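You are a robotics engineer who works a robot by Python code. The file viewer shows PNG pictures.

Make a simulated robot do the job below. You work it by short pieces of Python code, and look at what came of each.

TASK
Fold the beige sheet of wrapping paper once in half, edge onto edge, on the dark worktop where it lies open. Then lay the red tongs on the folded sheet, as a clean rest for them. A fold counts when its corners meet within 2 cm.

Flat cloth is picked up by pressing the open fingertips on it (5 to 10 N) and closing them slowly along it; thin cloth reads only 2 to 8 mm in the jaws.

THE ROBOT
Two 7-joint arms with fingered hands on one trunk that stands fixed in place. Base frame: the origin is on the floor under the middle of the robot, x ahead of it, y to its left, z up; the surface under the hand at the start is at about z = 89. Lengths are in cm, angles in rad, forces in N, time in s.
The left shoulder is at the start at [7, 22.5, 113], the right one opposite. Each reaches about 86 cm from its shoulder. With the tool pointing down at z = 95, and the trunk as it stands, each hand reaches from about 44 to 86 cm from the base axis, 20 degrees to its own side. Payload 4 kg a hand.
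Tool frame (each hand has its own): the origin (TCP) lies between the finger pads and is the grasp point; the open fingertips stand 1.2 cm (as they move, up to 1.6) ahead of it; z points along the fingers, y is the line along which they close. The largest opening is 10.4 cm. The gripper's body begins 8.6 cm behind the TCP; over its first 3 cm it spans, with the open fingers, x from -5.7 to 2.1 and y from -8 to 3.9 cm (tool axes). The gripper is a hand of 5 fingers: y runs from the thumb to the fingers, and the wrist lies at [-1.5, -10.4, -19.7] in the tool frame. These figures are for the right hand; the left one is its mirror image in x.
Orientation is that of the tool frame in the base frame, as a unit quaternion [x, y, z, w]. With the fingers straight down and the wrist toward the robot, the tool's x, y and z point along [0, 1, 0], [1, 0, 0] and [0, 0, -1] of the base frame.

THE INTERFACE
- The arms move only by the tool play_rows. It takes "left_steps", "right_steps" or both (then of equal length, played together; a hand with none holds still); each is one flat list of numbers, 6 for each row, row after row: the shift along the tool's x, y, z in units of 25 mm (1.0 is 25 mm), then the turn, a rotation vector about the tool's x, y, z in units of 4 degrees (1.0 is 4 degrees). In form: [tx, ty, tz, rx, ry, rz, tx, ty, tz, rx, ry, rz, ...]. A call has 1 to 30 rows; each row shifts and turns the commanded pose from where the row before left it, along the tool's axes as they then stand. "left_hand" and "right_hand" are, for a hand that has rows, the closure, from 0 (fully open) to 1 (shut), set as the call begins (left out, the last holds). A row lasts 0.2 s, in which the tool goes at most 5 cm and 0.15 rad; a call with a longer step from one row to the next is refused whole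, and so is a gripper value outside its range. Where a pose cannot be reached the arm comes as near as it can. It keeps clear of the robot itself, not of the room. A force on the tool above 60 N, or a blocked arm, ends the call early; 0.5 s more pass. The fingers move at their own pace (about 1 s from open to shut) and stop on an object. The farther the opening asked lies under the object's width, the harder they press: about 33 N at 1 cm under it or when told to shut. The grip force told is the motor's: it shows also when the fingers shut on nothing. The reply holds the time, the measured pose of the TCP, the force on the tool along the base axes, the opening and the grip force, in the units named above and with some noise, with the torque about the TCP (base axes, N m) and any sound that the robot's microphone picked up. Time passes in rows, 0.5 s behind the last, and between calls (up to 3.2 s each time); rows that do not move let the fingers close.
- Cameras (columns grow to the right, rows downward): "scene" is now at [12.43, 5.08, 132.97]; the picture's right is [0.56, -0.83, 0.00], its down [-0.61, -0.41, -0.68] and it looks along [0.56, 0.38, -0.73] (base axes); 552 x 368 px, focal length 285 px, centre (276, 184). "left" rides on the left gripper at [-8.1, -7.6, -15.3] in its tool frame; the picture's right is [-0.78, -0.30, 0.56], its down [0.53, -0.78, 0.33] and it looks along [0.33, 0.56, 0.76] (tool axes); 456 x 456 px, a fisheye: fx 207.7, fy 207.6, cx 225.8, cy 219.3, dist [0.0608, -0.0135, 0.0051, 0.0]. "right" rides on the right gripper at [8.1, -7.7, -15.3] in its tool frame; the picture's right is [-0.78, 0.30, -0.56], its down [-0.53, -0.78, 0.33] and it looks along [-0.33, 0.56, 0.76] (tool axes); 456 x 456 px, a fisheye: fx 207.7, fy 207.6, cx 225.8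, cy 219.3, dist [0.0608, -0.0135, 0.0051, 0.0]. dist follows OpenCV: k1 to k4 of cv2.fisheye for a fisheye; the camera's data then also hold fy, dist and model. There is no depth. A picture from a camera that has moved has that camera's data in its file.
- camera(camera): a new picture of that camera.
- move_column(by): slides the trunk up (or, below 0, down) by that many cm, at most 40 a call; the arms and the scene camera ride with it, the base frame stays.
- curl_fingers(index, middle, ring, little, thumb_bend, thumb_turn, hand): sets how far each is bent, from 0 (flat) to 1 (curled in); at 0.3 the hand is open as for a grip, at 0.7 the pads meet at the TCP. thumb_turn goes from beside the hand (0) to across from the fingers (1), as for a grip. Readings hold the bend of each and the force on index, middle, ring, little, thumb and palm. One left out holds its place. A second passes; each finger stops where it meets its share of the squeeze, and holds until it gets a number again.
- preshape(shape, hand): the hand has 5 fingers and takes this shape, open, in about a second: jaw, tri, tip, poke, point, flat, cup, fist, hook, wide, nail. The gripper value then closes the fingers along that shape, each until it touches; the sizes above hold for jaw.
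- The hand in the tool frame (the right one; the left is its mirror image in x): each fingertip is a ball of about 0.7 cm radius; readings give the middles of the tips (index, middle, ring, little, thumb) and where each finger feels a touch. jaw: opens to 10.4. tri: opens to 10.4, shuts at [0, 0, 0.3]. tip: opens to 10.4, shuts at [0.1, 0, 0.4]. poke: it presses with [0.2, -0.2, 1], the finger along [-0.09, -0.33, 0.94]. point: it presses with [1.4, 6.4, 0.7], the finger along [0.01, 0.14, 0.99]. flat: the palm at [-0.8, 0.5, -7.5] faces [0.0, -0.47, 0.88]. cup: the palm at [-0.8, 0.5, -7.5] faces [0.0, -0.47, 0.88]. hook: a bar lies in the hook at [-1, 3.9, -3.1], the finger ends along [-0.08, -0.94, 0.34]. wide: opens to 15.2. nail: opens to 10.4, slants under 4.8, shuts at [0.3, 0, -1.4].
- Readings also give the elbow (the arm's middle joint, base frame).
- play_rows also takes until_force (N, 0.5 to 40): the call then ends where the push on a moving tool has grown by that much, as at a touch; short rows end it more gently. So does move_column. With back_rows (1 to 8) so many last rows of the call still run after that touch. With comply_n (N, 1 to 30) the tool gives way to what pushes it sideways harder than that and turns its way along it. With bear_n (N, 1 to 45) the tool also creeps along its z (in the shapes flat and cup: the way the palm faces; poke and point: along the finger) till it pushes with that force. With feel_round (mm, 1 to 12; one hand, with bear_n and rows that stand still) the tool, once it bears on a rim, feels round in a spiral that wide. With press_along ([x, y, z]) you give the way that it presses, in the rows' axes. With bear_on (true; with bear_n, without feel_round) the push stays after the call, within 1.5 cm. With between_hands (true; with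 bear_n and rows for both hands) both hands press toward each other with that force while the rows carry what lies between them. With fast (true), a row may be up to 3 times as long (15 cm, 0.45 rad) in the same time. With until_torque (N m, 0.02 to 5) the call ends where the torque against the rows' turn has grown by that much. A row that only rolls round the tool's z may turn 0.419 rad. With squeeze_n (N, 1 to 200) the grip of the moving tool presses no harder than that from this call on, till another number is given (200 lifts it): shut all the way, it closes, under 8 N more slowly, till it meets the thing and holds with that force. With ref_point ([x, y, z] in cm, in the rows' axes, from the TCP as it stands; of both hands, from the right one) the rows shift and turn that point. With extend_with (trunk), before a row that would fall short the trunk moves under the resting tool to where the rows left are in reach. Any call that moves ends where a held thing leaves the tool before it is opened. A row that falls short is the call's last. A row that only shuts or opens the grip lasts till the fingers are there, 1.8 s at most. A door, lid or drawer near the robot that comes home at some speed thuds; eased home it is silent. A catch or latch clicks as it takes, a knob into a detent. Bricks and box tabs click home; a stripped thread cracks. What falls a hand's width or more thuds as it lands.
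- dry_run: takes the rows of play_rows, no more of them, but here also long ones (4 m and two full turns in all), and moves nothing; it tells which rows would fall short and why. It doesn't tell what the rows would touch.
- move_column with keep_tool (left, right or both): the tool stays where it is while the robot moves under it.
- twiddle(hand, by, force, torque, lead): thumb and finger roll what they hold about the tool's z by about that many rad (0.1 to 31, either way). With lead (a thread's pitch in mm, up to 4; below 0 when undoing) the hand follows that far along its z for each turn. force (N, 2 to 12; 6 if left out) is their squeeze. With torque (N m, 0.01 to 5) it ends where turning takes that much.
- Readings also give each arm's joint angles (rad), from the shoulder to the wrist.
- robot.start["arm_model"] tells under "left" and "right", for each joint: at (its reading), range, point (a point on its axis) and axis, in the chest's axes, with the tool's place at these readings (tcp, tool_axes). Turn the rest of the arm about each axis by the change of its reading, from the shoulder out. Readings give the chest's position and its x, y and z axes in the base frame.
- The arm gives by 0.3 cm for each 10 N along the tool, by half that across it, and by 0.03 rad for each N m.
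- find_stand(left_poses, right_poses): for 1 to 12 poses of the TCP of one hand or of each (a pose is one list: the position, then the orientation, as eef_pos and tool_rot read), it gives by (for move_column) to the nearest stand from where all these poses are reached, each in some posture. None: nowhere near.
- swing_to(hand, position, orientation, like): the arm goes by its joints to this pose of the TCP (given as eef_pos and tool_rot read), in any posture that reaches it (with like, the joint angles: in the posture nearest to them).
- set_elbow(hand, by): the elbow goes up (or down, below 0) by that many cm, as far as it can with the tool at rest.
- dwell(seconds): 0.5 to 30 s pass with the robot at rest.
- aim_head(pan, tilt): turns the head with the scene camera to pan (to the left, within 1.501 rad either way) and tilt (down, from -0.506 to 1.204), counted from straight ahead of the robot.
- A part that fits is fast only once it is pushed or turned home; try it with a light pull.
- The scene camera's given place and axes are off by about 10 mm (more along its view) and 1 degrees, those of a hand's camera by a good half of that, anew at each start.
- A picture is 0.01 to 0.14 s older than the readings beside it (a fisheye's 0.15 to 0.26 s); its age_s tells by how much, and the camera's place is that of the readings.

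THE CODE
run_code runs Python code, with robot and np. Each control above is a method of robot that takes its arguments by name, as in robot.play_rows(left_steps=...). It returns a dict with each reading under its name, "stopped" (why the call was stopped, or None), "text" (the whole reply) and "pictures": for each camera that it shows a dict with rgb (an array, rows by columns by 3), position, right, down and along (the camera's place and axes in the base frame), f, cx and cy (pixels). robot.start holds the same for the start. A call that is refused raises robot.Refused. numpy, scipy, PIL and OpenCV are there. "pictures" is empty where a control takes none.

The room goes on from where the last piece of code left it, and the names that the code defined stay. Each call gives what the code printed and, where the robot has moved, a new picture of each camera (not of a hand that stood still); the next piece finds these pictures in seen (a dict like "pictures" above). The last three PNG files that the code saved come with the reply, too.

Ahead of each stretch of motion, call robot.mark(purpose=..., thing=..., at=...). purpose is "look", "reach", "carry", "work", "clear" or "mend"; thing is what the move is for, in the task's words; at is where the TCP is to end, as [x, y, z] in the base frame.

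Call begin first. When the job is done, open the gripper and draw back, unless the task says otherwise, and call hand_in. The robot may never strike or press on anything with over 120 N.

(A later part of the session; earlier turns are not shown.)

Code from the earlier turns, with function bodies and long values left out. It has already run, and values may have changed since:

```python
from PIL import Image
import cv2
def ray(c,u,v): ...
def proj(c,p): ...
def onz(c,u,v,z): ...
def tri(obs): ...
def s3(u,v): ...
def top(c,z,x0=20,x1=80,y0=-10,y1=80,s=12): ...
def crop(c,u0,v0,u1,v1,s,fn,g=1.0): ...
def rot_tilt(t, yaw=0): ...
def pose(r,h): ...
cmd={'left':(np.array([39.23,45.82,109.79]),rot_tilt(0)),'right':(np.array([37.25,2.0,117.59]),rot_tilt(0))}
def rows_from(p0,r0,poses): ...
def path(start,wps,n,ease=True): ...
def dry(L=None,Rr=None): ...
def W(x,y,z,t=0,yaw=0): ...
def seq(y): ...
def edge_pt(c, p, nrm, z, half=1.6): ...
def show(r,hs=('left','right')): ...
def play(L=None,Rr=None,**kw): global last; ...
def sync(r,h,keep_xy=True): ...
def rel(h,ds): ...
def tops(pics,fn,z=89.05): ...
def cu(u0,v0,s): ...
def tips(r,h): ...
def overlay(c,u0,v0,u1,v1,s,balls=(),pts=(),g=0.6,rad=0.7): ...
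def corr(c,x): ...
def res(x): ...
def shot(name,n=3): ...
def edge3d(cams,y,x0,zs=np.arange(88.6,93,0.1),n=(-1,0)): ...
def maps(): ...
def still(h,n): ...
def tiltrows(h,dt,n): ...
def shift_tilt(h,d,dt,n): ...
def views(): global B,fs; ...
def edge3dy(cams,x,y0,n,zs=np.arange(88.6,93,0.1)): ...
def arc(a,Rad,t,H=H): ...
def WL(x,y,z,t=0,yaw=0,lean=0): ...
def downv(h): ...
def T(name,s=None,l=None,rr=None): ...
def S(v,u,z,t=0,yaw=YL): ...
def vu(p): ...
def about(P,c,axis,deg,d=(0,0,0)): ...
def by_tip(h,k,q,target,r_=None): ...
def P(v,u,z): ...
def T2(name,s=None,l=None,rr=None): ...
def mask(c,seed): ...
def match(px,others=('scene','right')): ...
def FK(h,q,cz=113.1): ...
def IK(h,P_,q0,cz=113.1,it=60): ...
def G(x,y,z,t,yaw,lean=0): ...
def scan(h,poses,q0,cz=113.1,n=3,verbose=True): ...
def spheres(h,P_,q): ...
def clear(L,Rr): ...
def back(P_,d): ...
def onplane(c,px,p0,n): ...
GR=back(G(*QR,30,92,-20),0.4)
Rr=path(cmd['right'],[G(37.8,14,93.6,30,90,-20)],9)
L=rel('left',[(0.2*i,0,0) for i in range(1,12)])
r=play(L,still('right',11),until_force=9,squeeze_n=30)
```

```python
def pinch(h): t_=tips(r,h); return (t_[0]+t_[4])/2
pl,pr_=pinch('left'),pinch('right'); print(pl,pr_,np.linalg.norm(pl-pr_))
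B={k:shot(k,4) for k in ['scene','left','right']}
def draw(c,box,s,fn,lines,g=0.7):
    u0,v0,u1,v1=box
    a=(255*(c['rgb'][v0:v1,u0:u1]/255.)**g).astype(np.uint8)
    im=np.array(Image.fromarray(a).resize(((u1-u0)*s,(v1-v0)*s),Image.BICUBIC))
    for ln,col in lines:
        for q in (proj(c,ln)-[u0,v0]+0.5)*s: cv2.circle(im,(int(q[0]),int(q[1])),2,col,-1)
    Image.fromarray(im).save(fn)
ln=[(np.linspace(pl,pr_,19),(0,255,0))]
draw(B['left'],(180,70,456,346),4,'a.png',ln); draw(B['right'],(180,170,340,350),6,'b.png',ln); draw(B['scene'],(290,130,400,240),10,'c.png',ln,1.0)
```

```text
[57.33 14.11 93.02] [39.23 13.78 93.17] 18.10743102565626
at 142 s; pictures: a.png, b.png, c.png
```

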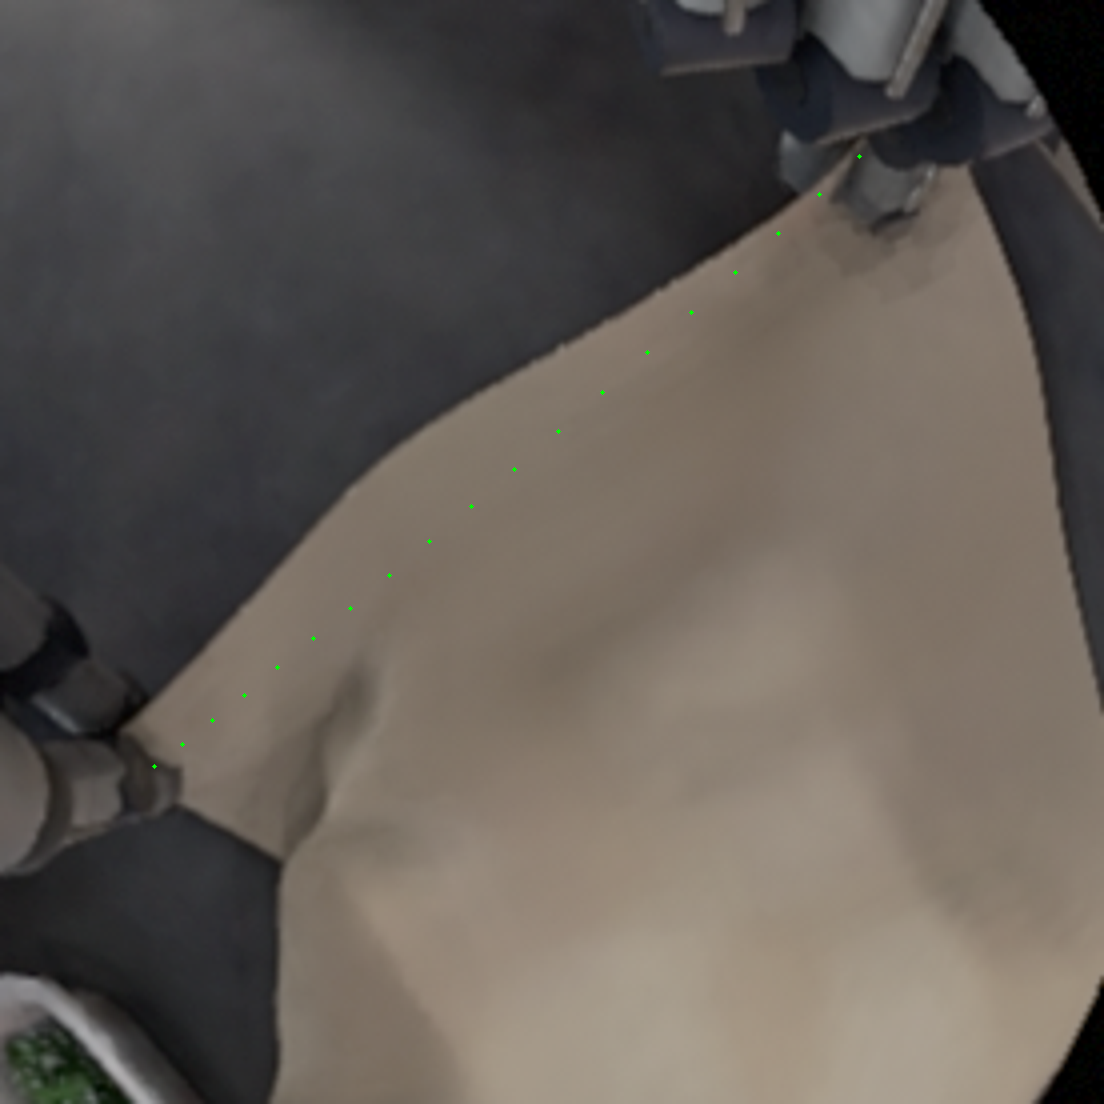

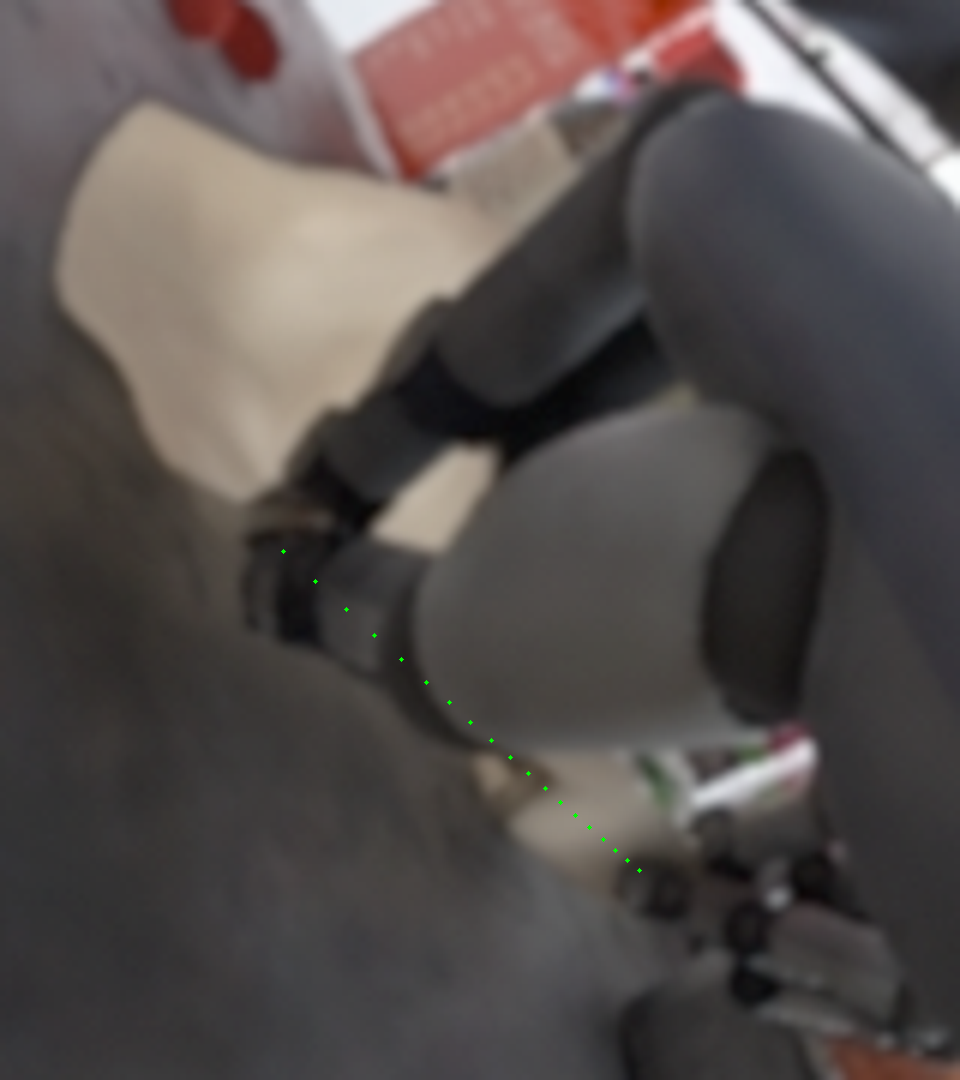

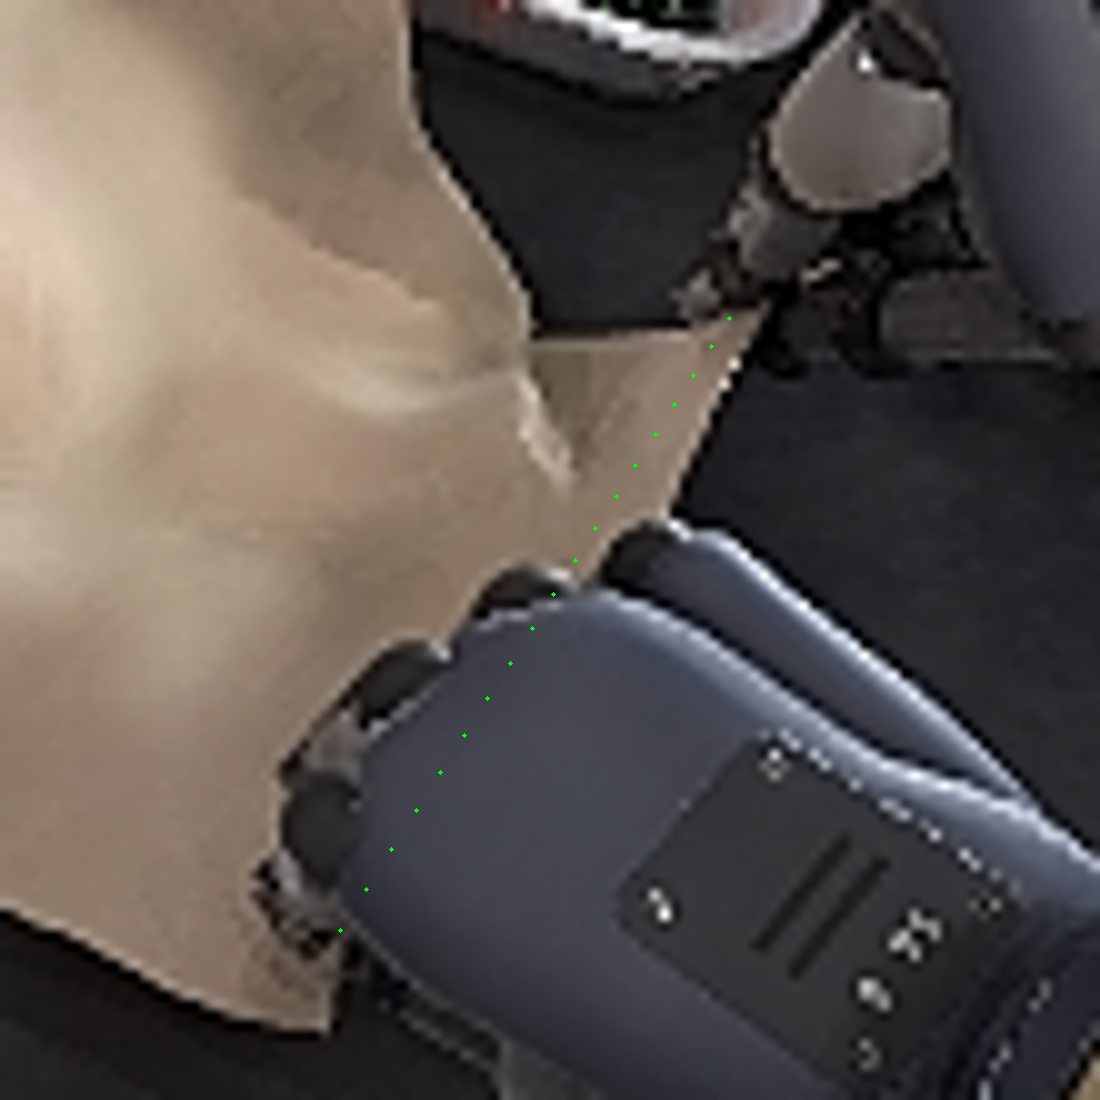

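```python
cmd['right']=pose(r,'right'); cmd['left']=pose(r,'left')
L=[cmd['left']]*2+path(cmd['left'],[back(cmd['left'],4.5),G(55,18,104,-15,-65,5),G(56,31,106.5,-5,0,0)],15)
print(dry(L,None)); clear(L,None)
robot.mark(purpose='mend',thing='beige sheet of wrapping paper',at=[56,31,106.5])
r=play(L,left_hand=0.52); show(r,['left','right'])
FOC=np.array([50,26,95.])
views()
```

```text
every row is in reach
left fingertips at the last pose, as now bent (base frame): [[56.1, 31.0, 106.2], [56.3, 32.1, 112.4], [56.1, 33.7, 113.2], [56.0, 34.9, 113.6], [55.6, 31.4, 106.2]]
gap between the arms: [5.2, 5.2, 5.8, 7.0, 8.5, 10.3, 12.0, 12.4, 13.2, 14.4, 15.8, 17.1, 18.1, 19.1, 20.1, 20.7, 21.1] 
lowest non-tip part: 93.4
Traceback (most recent call last):
  File "code73", line 5, in <module>
    r=play(L,left_hand=0.52); show(r,['left','right'])
  File "code7", line 12, in play
    r=robot.play_rows(**kw); last=r
Refused: row 8 steps farther than a row can; nothing moved
at 142 s; pictures: scene
```

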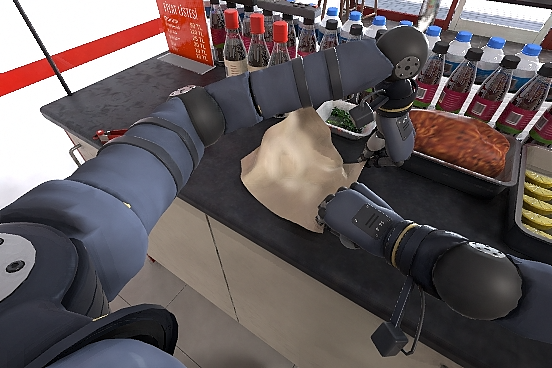

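```python
def apath(start,wps,nmin=3,dmax=4.0,amax=0.14):
    for n in range(nmin,60):
        ps=[start]+path(start,wps,n)
        if all(np.linalg.norm(b[0]-a[0])<=dmax and (b[1]*a[1].inv()).magnitude()<=amax for a,b in zip(ps,ps[1:])): return ps[1:]
L=[cmd['left']]*2+apath(cmd['left'],[back(cmd['left'],4.5),G(55,18,104,-15,-65,5),G(56,31,106.5,-5,0,0)],12)
print(len(L))
robot.mark(purpose='mend',thing='beige sheet of wrapping paper',at=[56,31,106.5])
r=play(L,left_hand=0.52); show(r,['left','right'])
FOC=np.array([50,26,95.])
views()
```

```text
22
t 147.2 stopped None
left pos [ 55.94  31.32 106.59] cmd [ 56.   31.  106.5] roterr deg [-0.33 -0.3  -0.07] F [-0.6, -0.2, 0.8] M [0.0, 0.03, -0.02] w 5.02 gf 0.1
   ff [0.1, 0.1, 0.0, 0.0, 0.0, 0.0] tips [[0.07, 3.24, 0.47], [0.87, -0.35, -4.66], [2.48, -0.68, -5.5], [3.63, -0.9, -6.2], [0.04, -3.23, 0.32]] elbow [26.94, 48.85, 110.18]
right pos [39.06 13.78 93.34] cmd [39.11 13.65 93.44] roterr deg [-0.03  0.05  0.25] F [0.1, 0.4, 0.0] M [0.01, -0.02, 0.01] w 0.02 gf 30.1
   ff [0.1, 0.0, 0.1, 0.0, 0.0, 0.0] tips [[0.19, 0.37, 0.35], [-0.9, -0.28, -5.89], [-2.49, -0.52, -6.53], [-3.69, -0.58, -7.02], [-0.19, -0.41, 0.3]] elbow [37.07, -35.61, 106.16]
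at 147 s; pictures: scene, left, a.png, b.png, c.png
```

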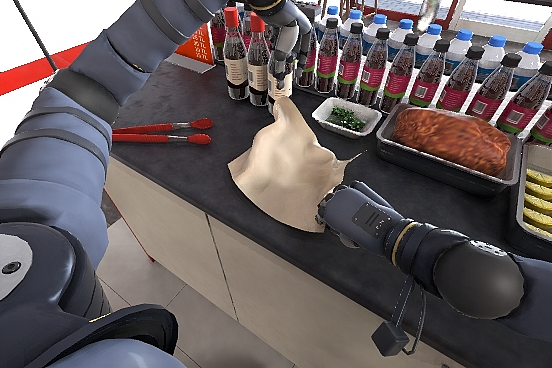

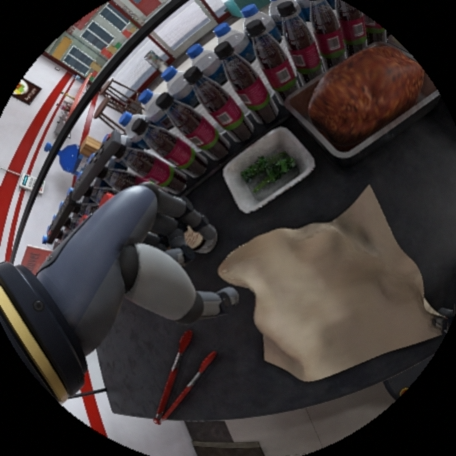

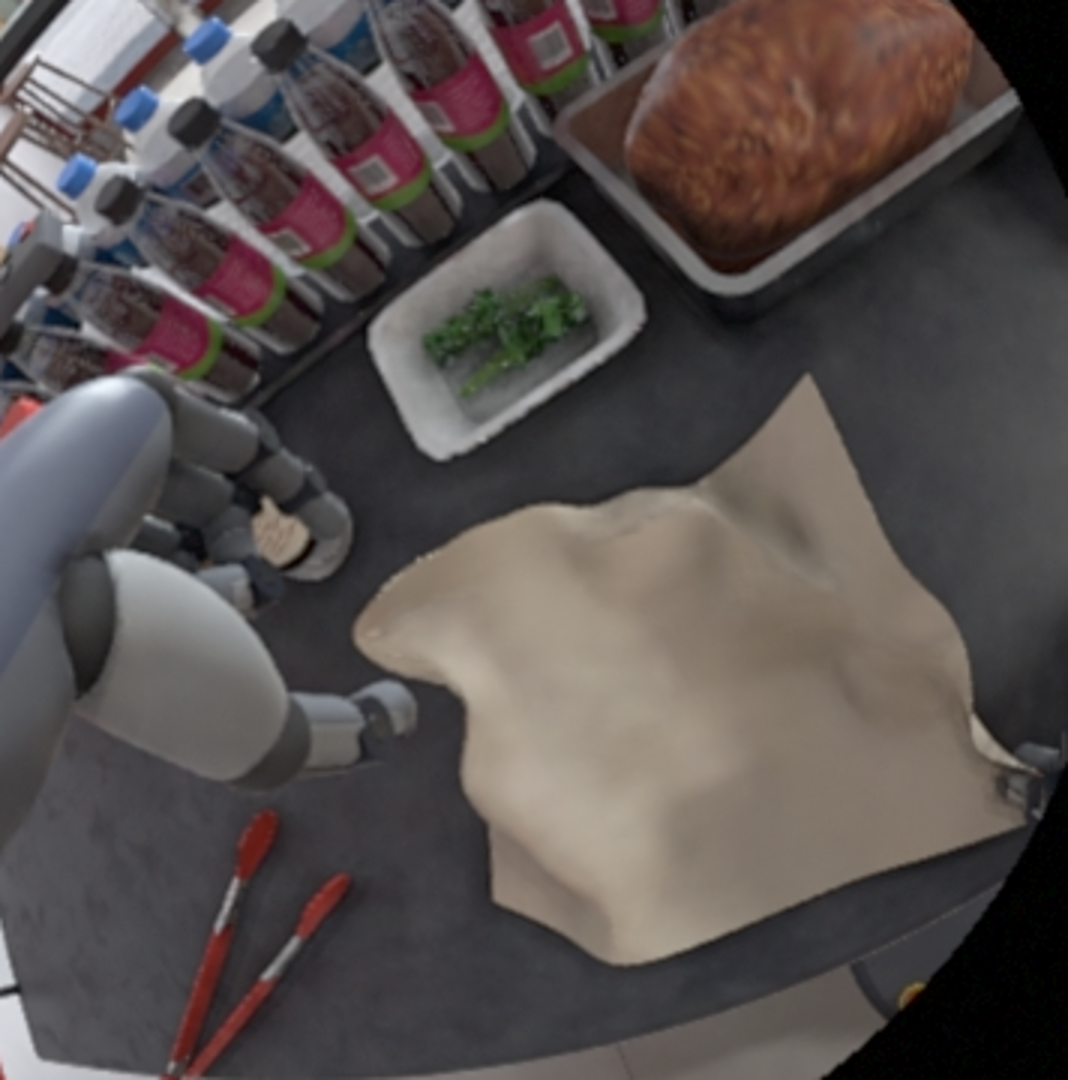

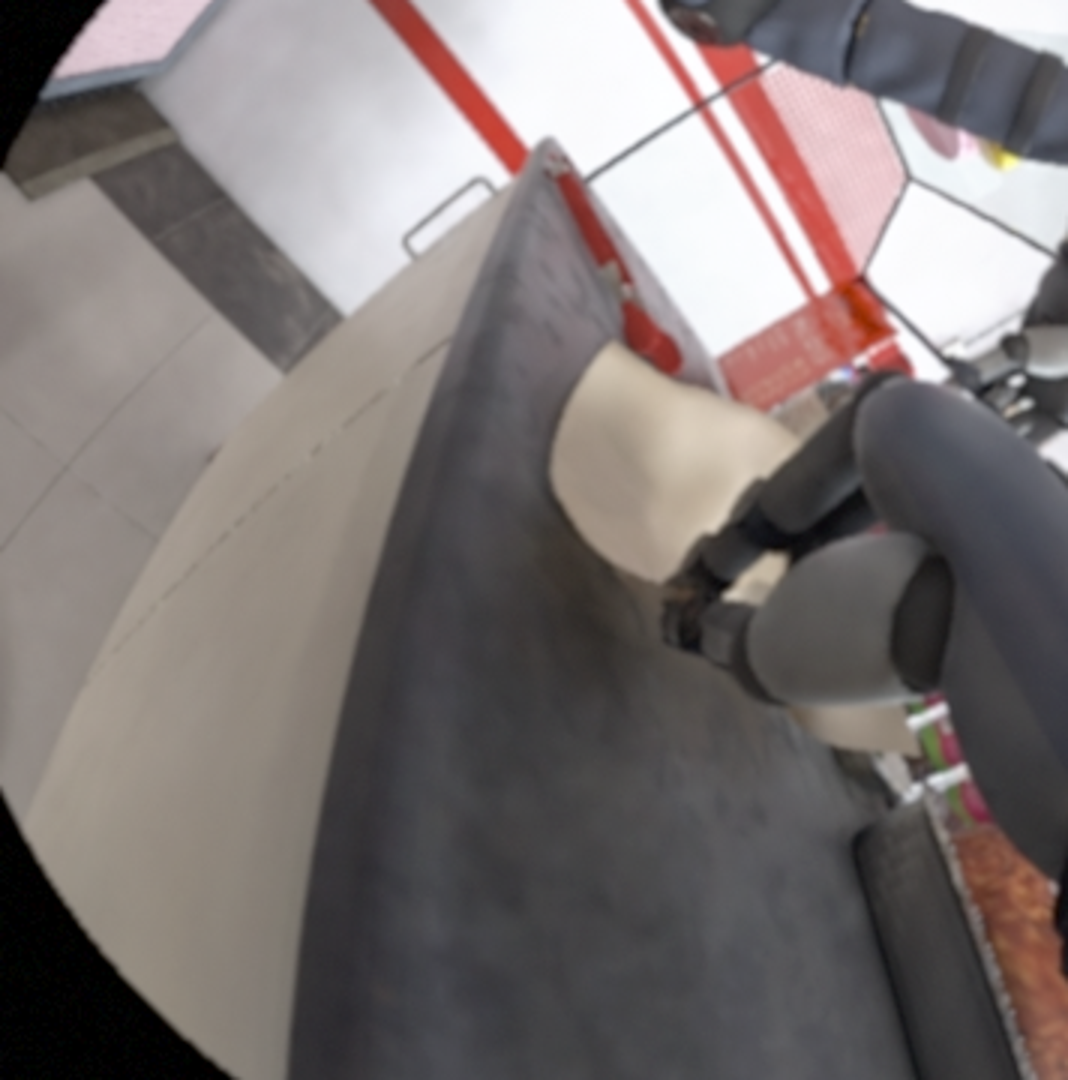

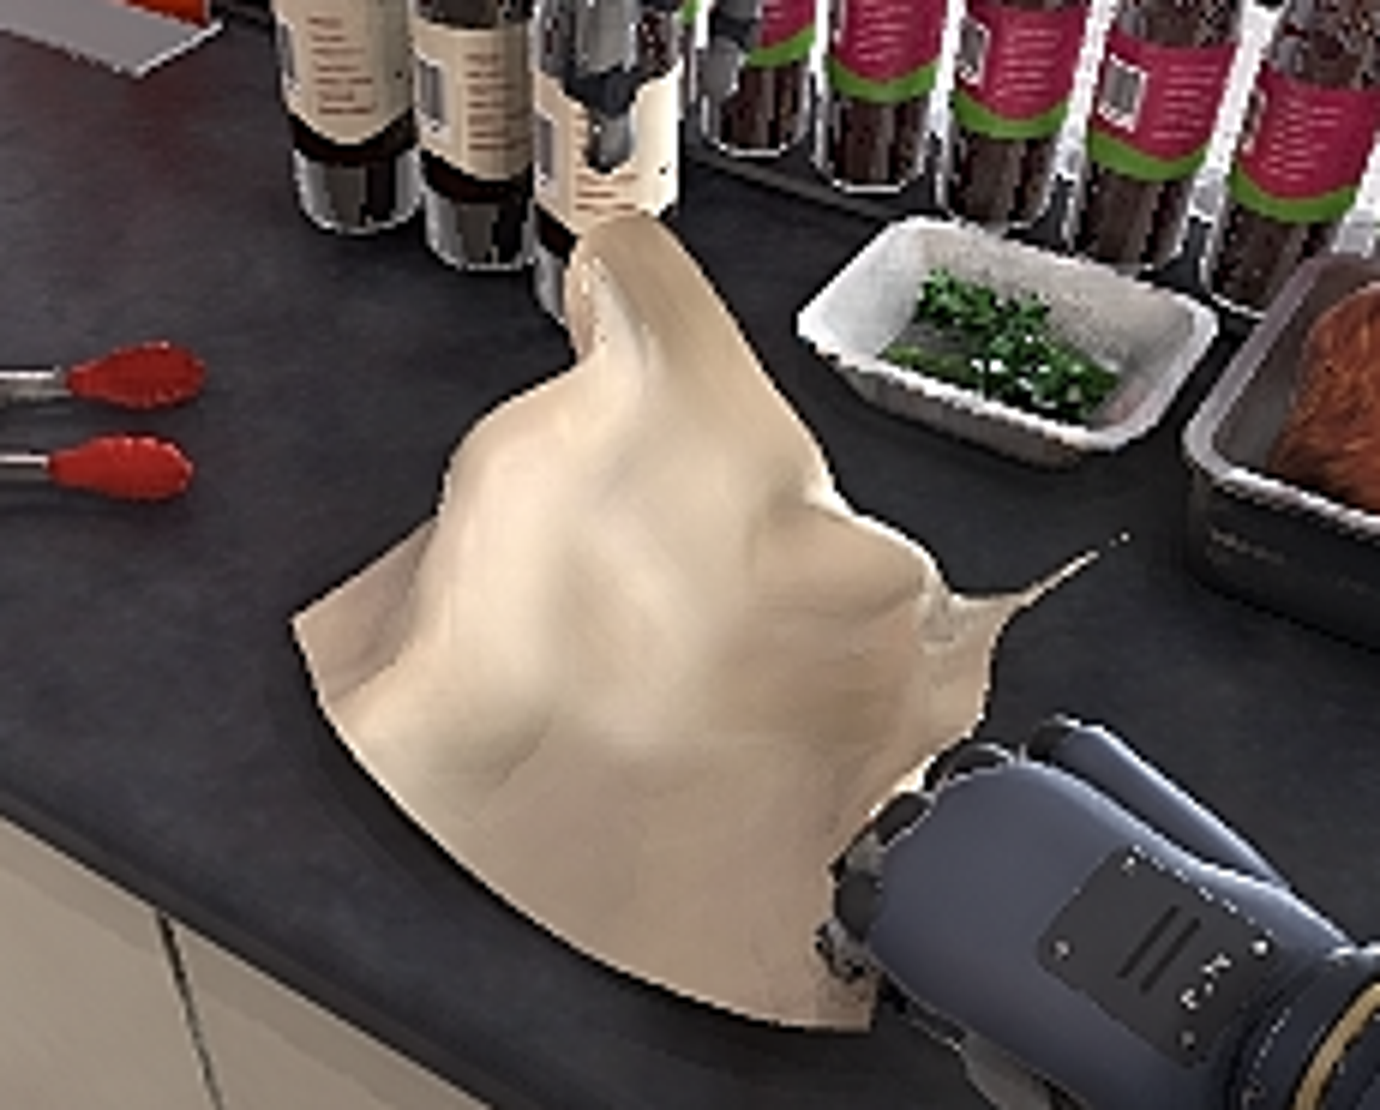

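```python
A0=G(37.8,4,91.8,30,90,-20)
dg=np.array([0.63,0.777,0]); Pp=np.array([38.0,4.2,0])
def LH(p,z,yaw=-35,lean=0,t=0): return G(p[0],p[1],z,t,yaw,lean)
s0=Pp+15*dg; s1=Pp+34*dg
L=apath(cmd['left'],[LH(s0+[2,3,0],104.5),LH(s0,93.5)],12); Rr=path(cmd['right'],[A0],8); Rr+= [A0]*(len(L)-8)
print(s0,s1,len(L)); print(dry(L,Rr)); clear(L,Rr)
clear([LH(Pp+s*dg,90.2) for s in (15,18,22,28,34)],[A0]*5)
```

```text
[47.45 15.86  0.  ] [59.42 30.62  0.  ] 12
every row is in reach
left fingertips at the last pose, as now bent (base frame): [[50.1, 14.1, 93.3], [47.6, 16.9, 98.4], [48.3, 18.4, 99.2], [48.8, 19.4, 99.9], [44.7, 17.8, 93.4]]
right fingertips at the last pose, as now bent (base frame): [[37.7, 4.7, 91.6], [36.6, 0.9, 96.7], [37.9, 0.2, 97.5], [38.9, -0.3, 98.2], [38.0, 3.9, 91.4]]
gap between the arms: [20.8, 20.5, 20.0, 19.4, 18.8, 18.0, 17.2, 16.2, 14.6, 12.8, 11.6, 11.0] 
lowest non-tip part: 91.9
gap between the arms: [8.7, 10.4, 13.2, 18.1, 23.4] 
lowest non-tip part: 91.9
at 147 s; pictures: scene
```

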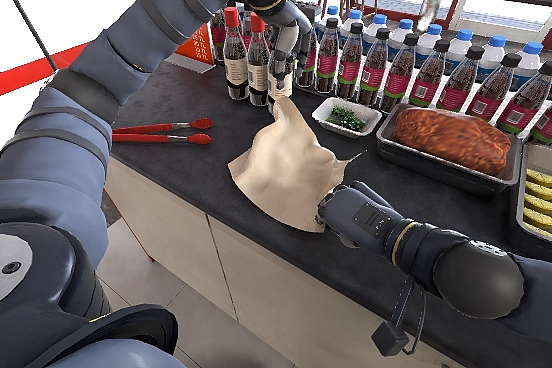

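```python
robot.mark(purpose='mend',thing='beige sheet of wrapping paper',at=[float(s0[0]),float(s0[1]),93.5])
r=robot.preshape(shape='jaw',hand='left')
r=play(L,Rr,left_hand=0.8); show(r,['left','right'])
FOC=np.array([49,18,93.])
views()
```

```text
t 150.9 stopped None
left pos [47.54 16.06 93.65] cmd [47.45 15.86 93.5 ] roterr deg [-0.41 -0.21 -0.08] F [0.1, 0.3, 0.1] M [-0.02, -0.03, 0.05] w 2.11 gf 0.1
   ff [0.0, 0.0, 0.0, 0.0, 0.0, 0.0] tips [[-0.63, 1.74, 0.47], [1.15, 1.68, 0.36], [2.69, 1.79, 0.16], [4.31, 2.03, -1.18], [-0.01, -1.79, 0.31]] elbow [24.73, 48.57, 103.11]
right pos [37.84  4.14 91.76] cmd [37.8  4.  91.8] roterr deg [-0.06 -0.15  0.42] F [0.7, -0.4, 0.3] M [0.02, 0.0, -0.01] w 0.02 gf 29.7
   ff [0.0, 0.1, 0.1, 0.0, 0.0, 0.1] tips [[0.19, 0.37, 0.35], [-0.9, -0.28, -5.89], [-2.49, -0.52, -6.53], [-3.69, -0.58, -7.02], [-0.19, -0.41, 0.3]] elbow [30.2, -45.18, 107.46]
at 151 s; pictures: scene, right, left, a.png, b.png, c.png
```

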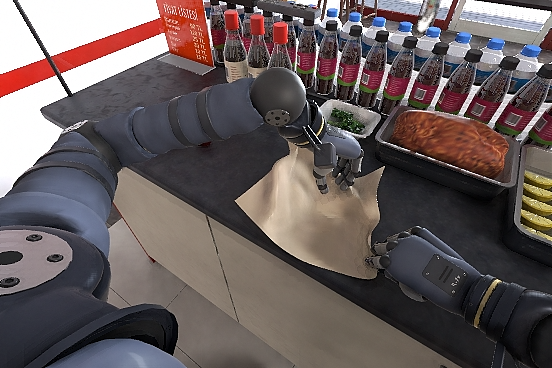

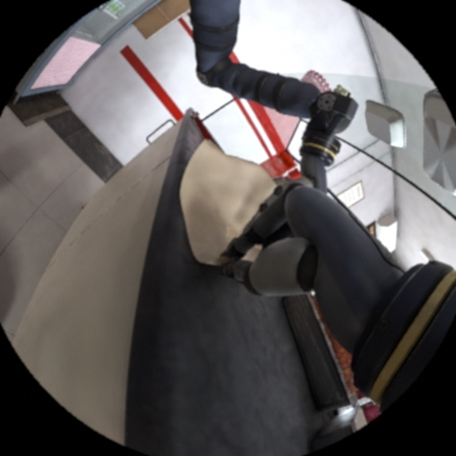

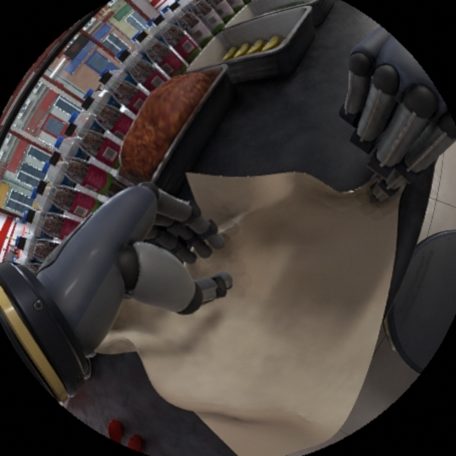

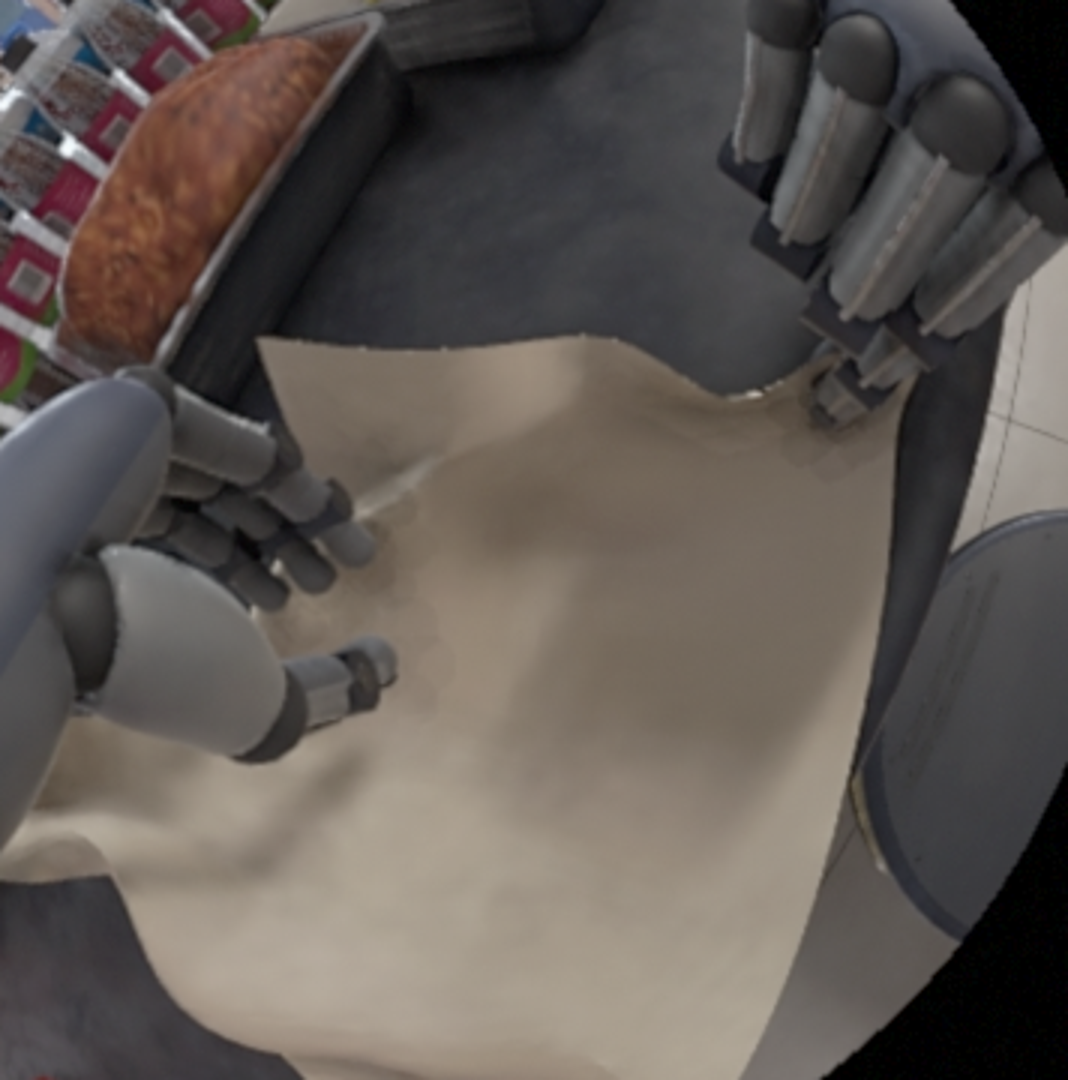

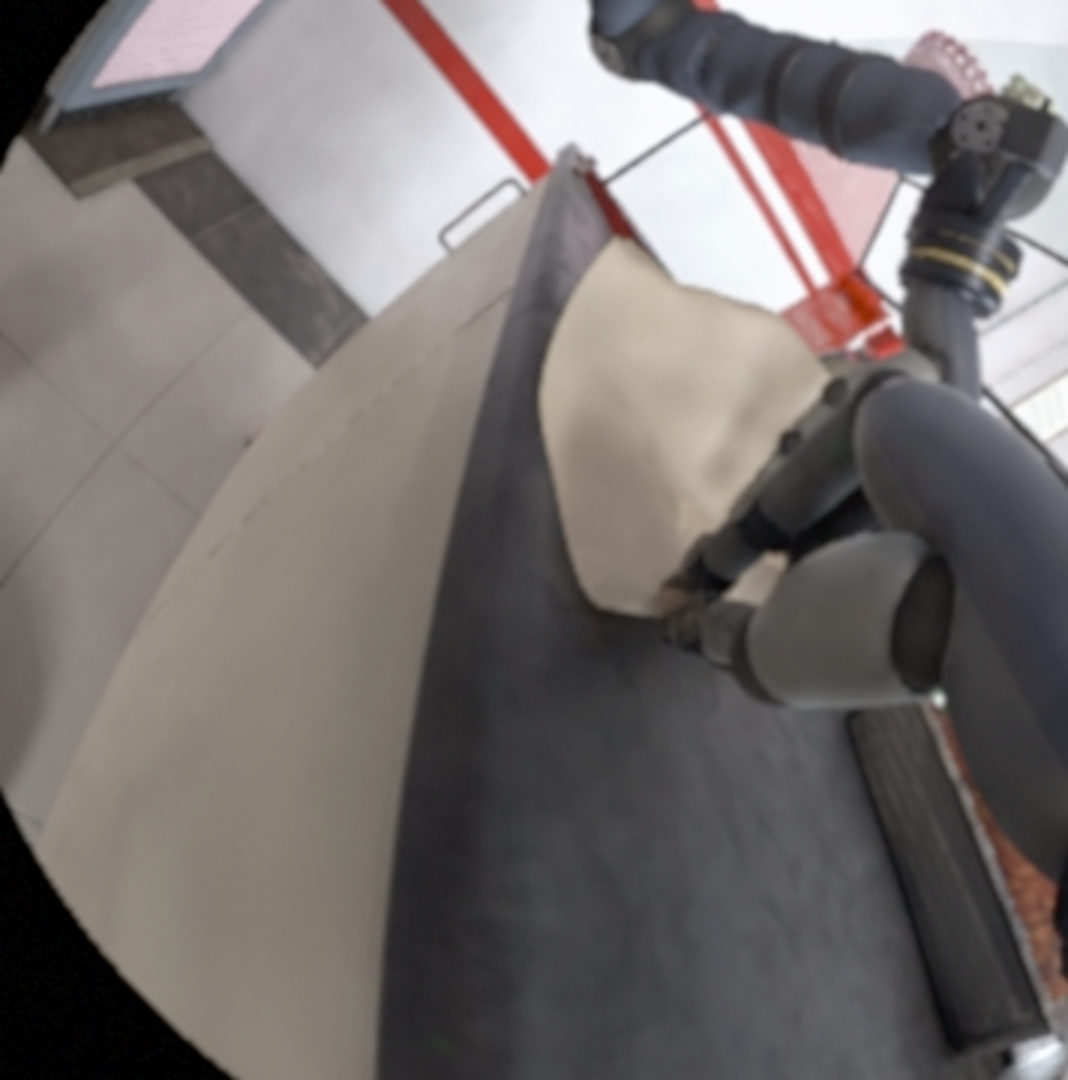

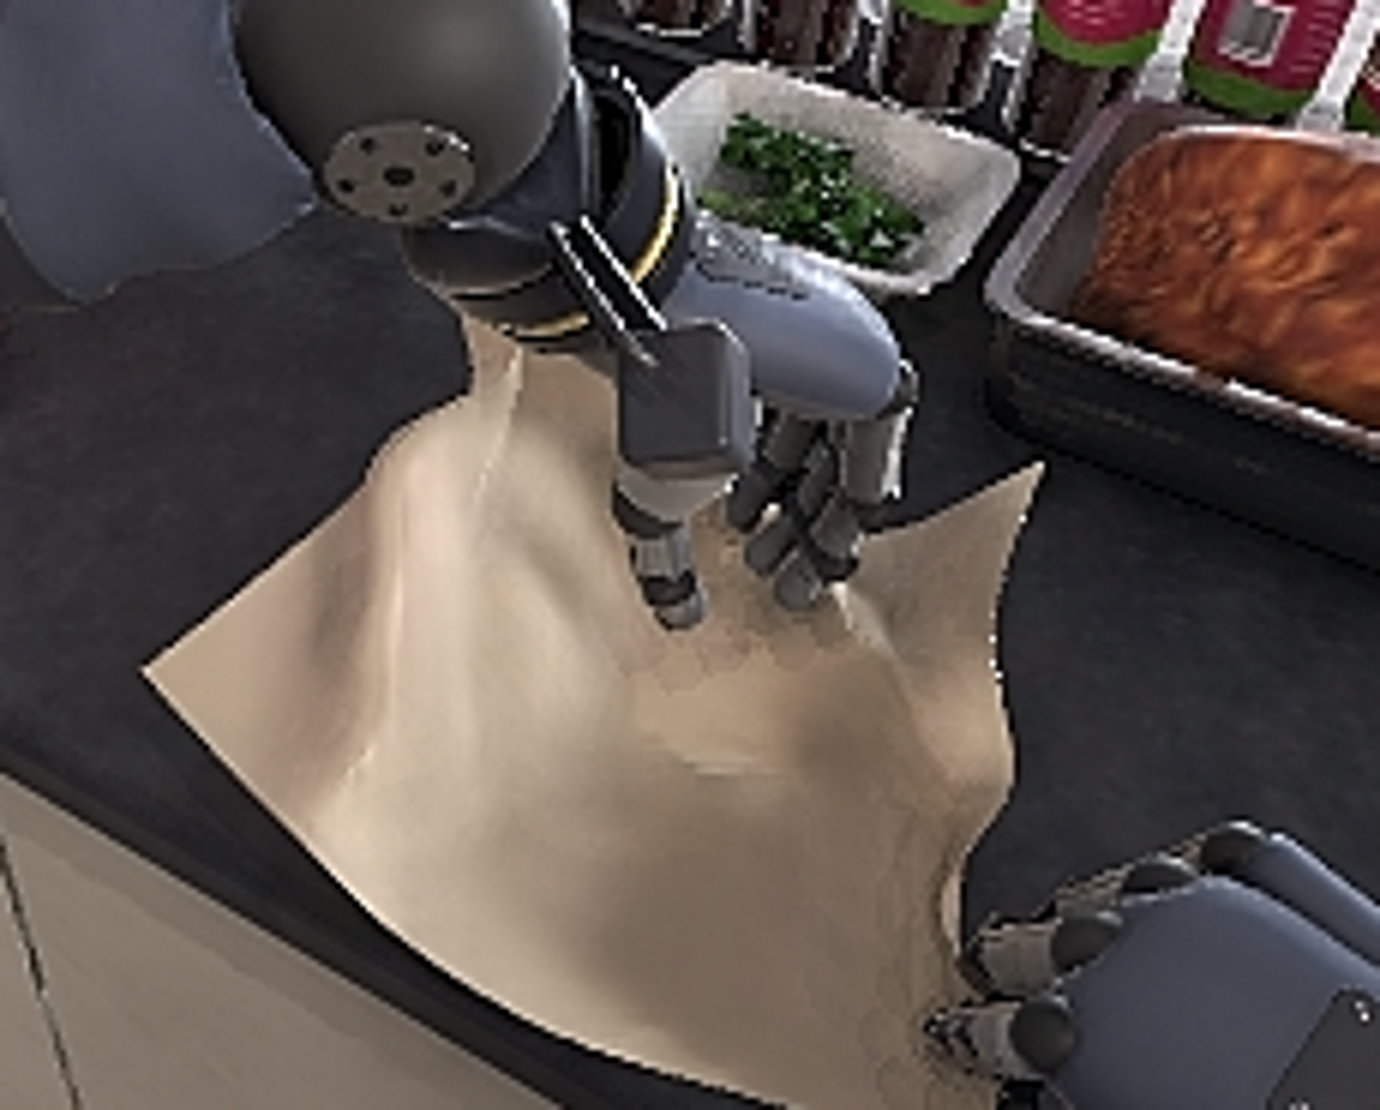

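```python
s1=Pp+28*dg
robot.mark(purpose='mend',thing='beige sheet of wrapping paper',at=[float(s1[0]),float(s1[1]),90.2])
r=play(path(cmd['left'],[LH(s0,90.4)],4)); show(r,['left','right'])
L=still('left',2)+path(cmd['left'],[LH(s1,90.4)],14,ease=False)
r=play(L,bear_n=10,press_along=downv('left')); show(r,['left','right'])
cmd['left']=(pose(r,'left')[0],cmd['left'][1])
views()
```

```text
t 152.2 stopped None
left pos [47.45 15.95 90.66] cmd [47.45 15.86 90.4 ] roterr deg [-0.5  -0.52  0.03] F [-0.2, -0.1, 2.7] M [-0.02, -0.02, 0.0] w 2.13 gf 0.0
   ff [0.0, 0.0, 0.0, 0.0, 0.0, 0.1] tips [[-0.59, 1.78, 0.39], [1.15, 1.68, 0.36], [2.69, 1.79, 0.16], [4.31, 2.03, -1.18], [-0.01, -1.79, 0.31]] elbow [23.87, 48.89, 101.92]
right pos [37.81  4.14 91.75] cmd [37.8  4.  91.8] roterr deg [-0.05 -0.04  0.45] F [0.1, 0.7, -0.3] M [-0.03, 0.05, 0.07] w 0.02 gf 29.9
   ff [0.0, 0.0, 0.0, 0.0, 0.0, 0.0] tips [[0.19, 0.37, 0.35], [-0.9, -0.28, -5.89], [-2.49, -0.52, -6.53], [-3.69, -0.58, -7.02], [-0.3, -0.39, 0.25]] elbow [30.2, -45.18, 107.46]
t 156.1 stopped None
left pos [55.69 25.64 90.07] cmd [55.64 25.96 90.4 ] roterr deg [-0.81 -0.42 -0.08] F [-3.0, -6.0, 10.7] M [-0.12, 0.08, 0.03] w 1.62 gf 0.1
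   ff [3.6, 1.7, 0.0, 0.1, 0.1, 0.0] tips [[-0.56, 1.32, 0.31], [1.08, 1.27, 0.36], [2.66, 1.06, 0.17], [4.32, 1.28, -1.15], [-0.52, -1.27, 0.18]] elbow [22.21, 49.92, 103.39]
right pos [37.8   4.12 91.81] cmd [37.8  4.  91.8] roterr deg [ 0.08 -0.47  0.24] F [2.4, 1.9, -1.8] M [0.05, -0.02, 0.0] w 0.02 gf 30.1
   ff [0.0, 0.0, 0.0, 0.1, 0.1, 0.0] tips [[0.19, 0.37, 0.35], [-0.9, -0.28, -5.89], [-2.49, -0.52, -6.53], [-3.69, -0.58, -7.02], [-0.32, -0.32, 0.15]] elbow [30.19, -45.19, 107.05]
at 158 s; pictures: scene, left, a.png, b.png, c.png
```

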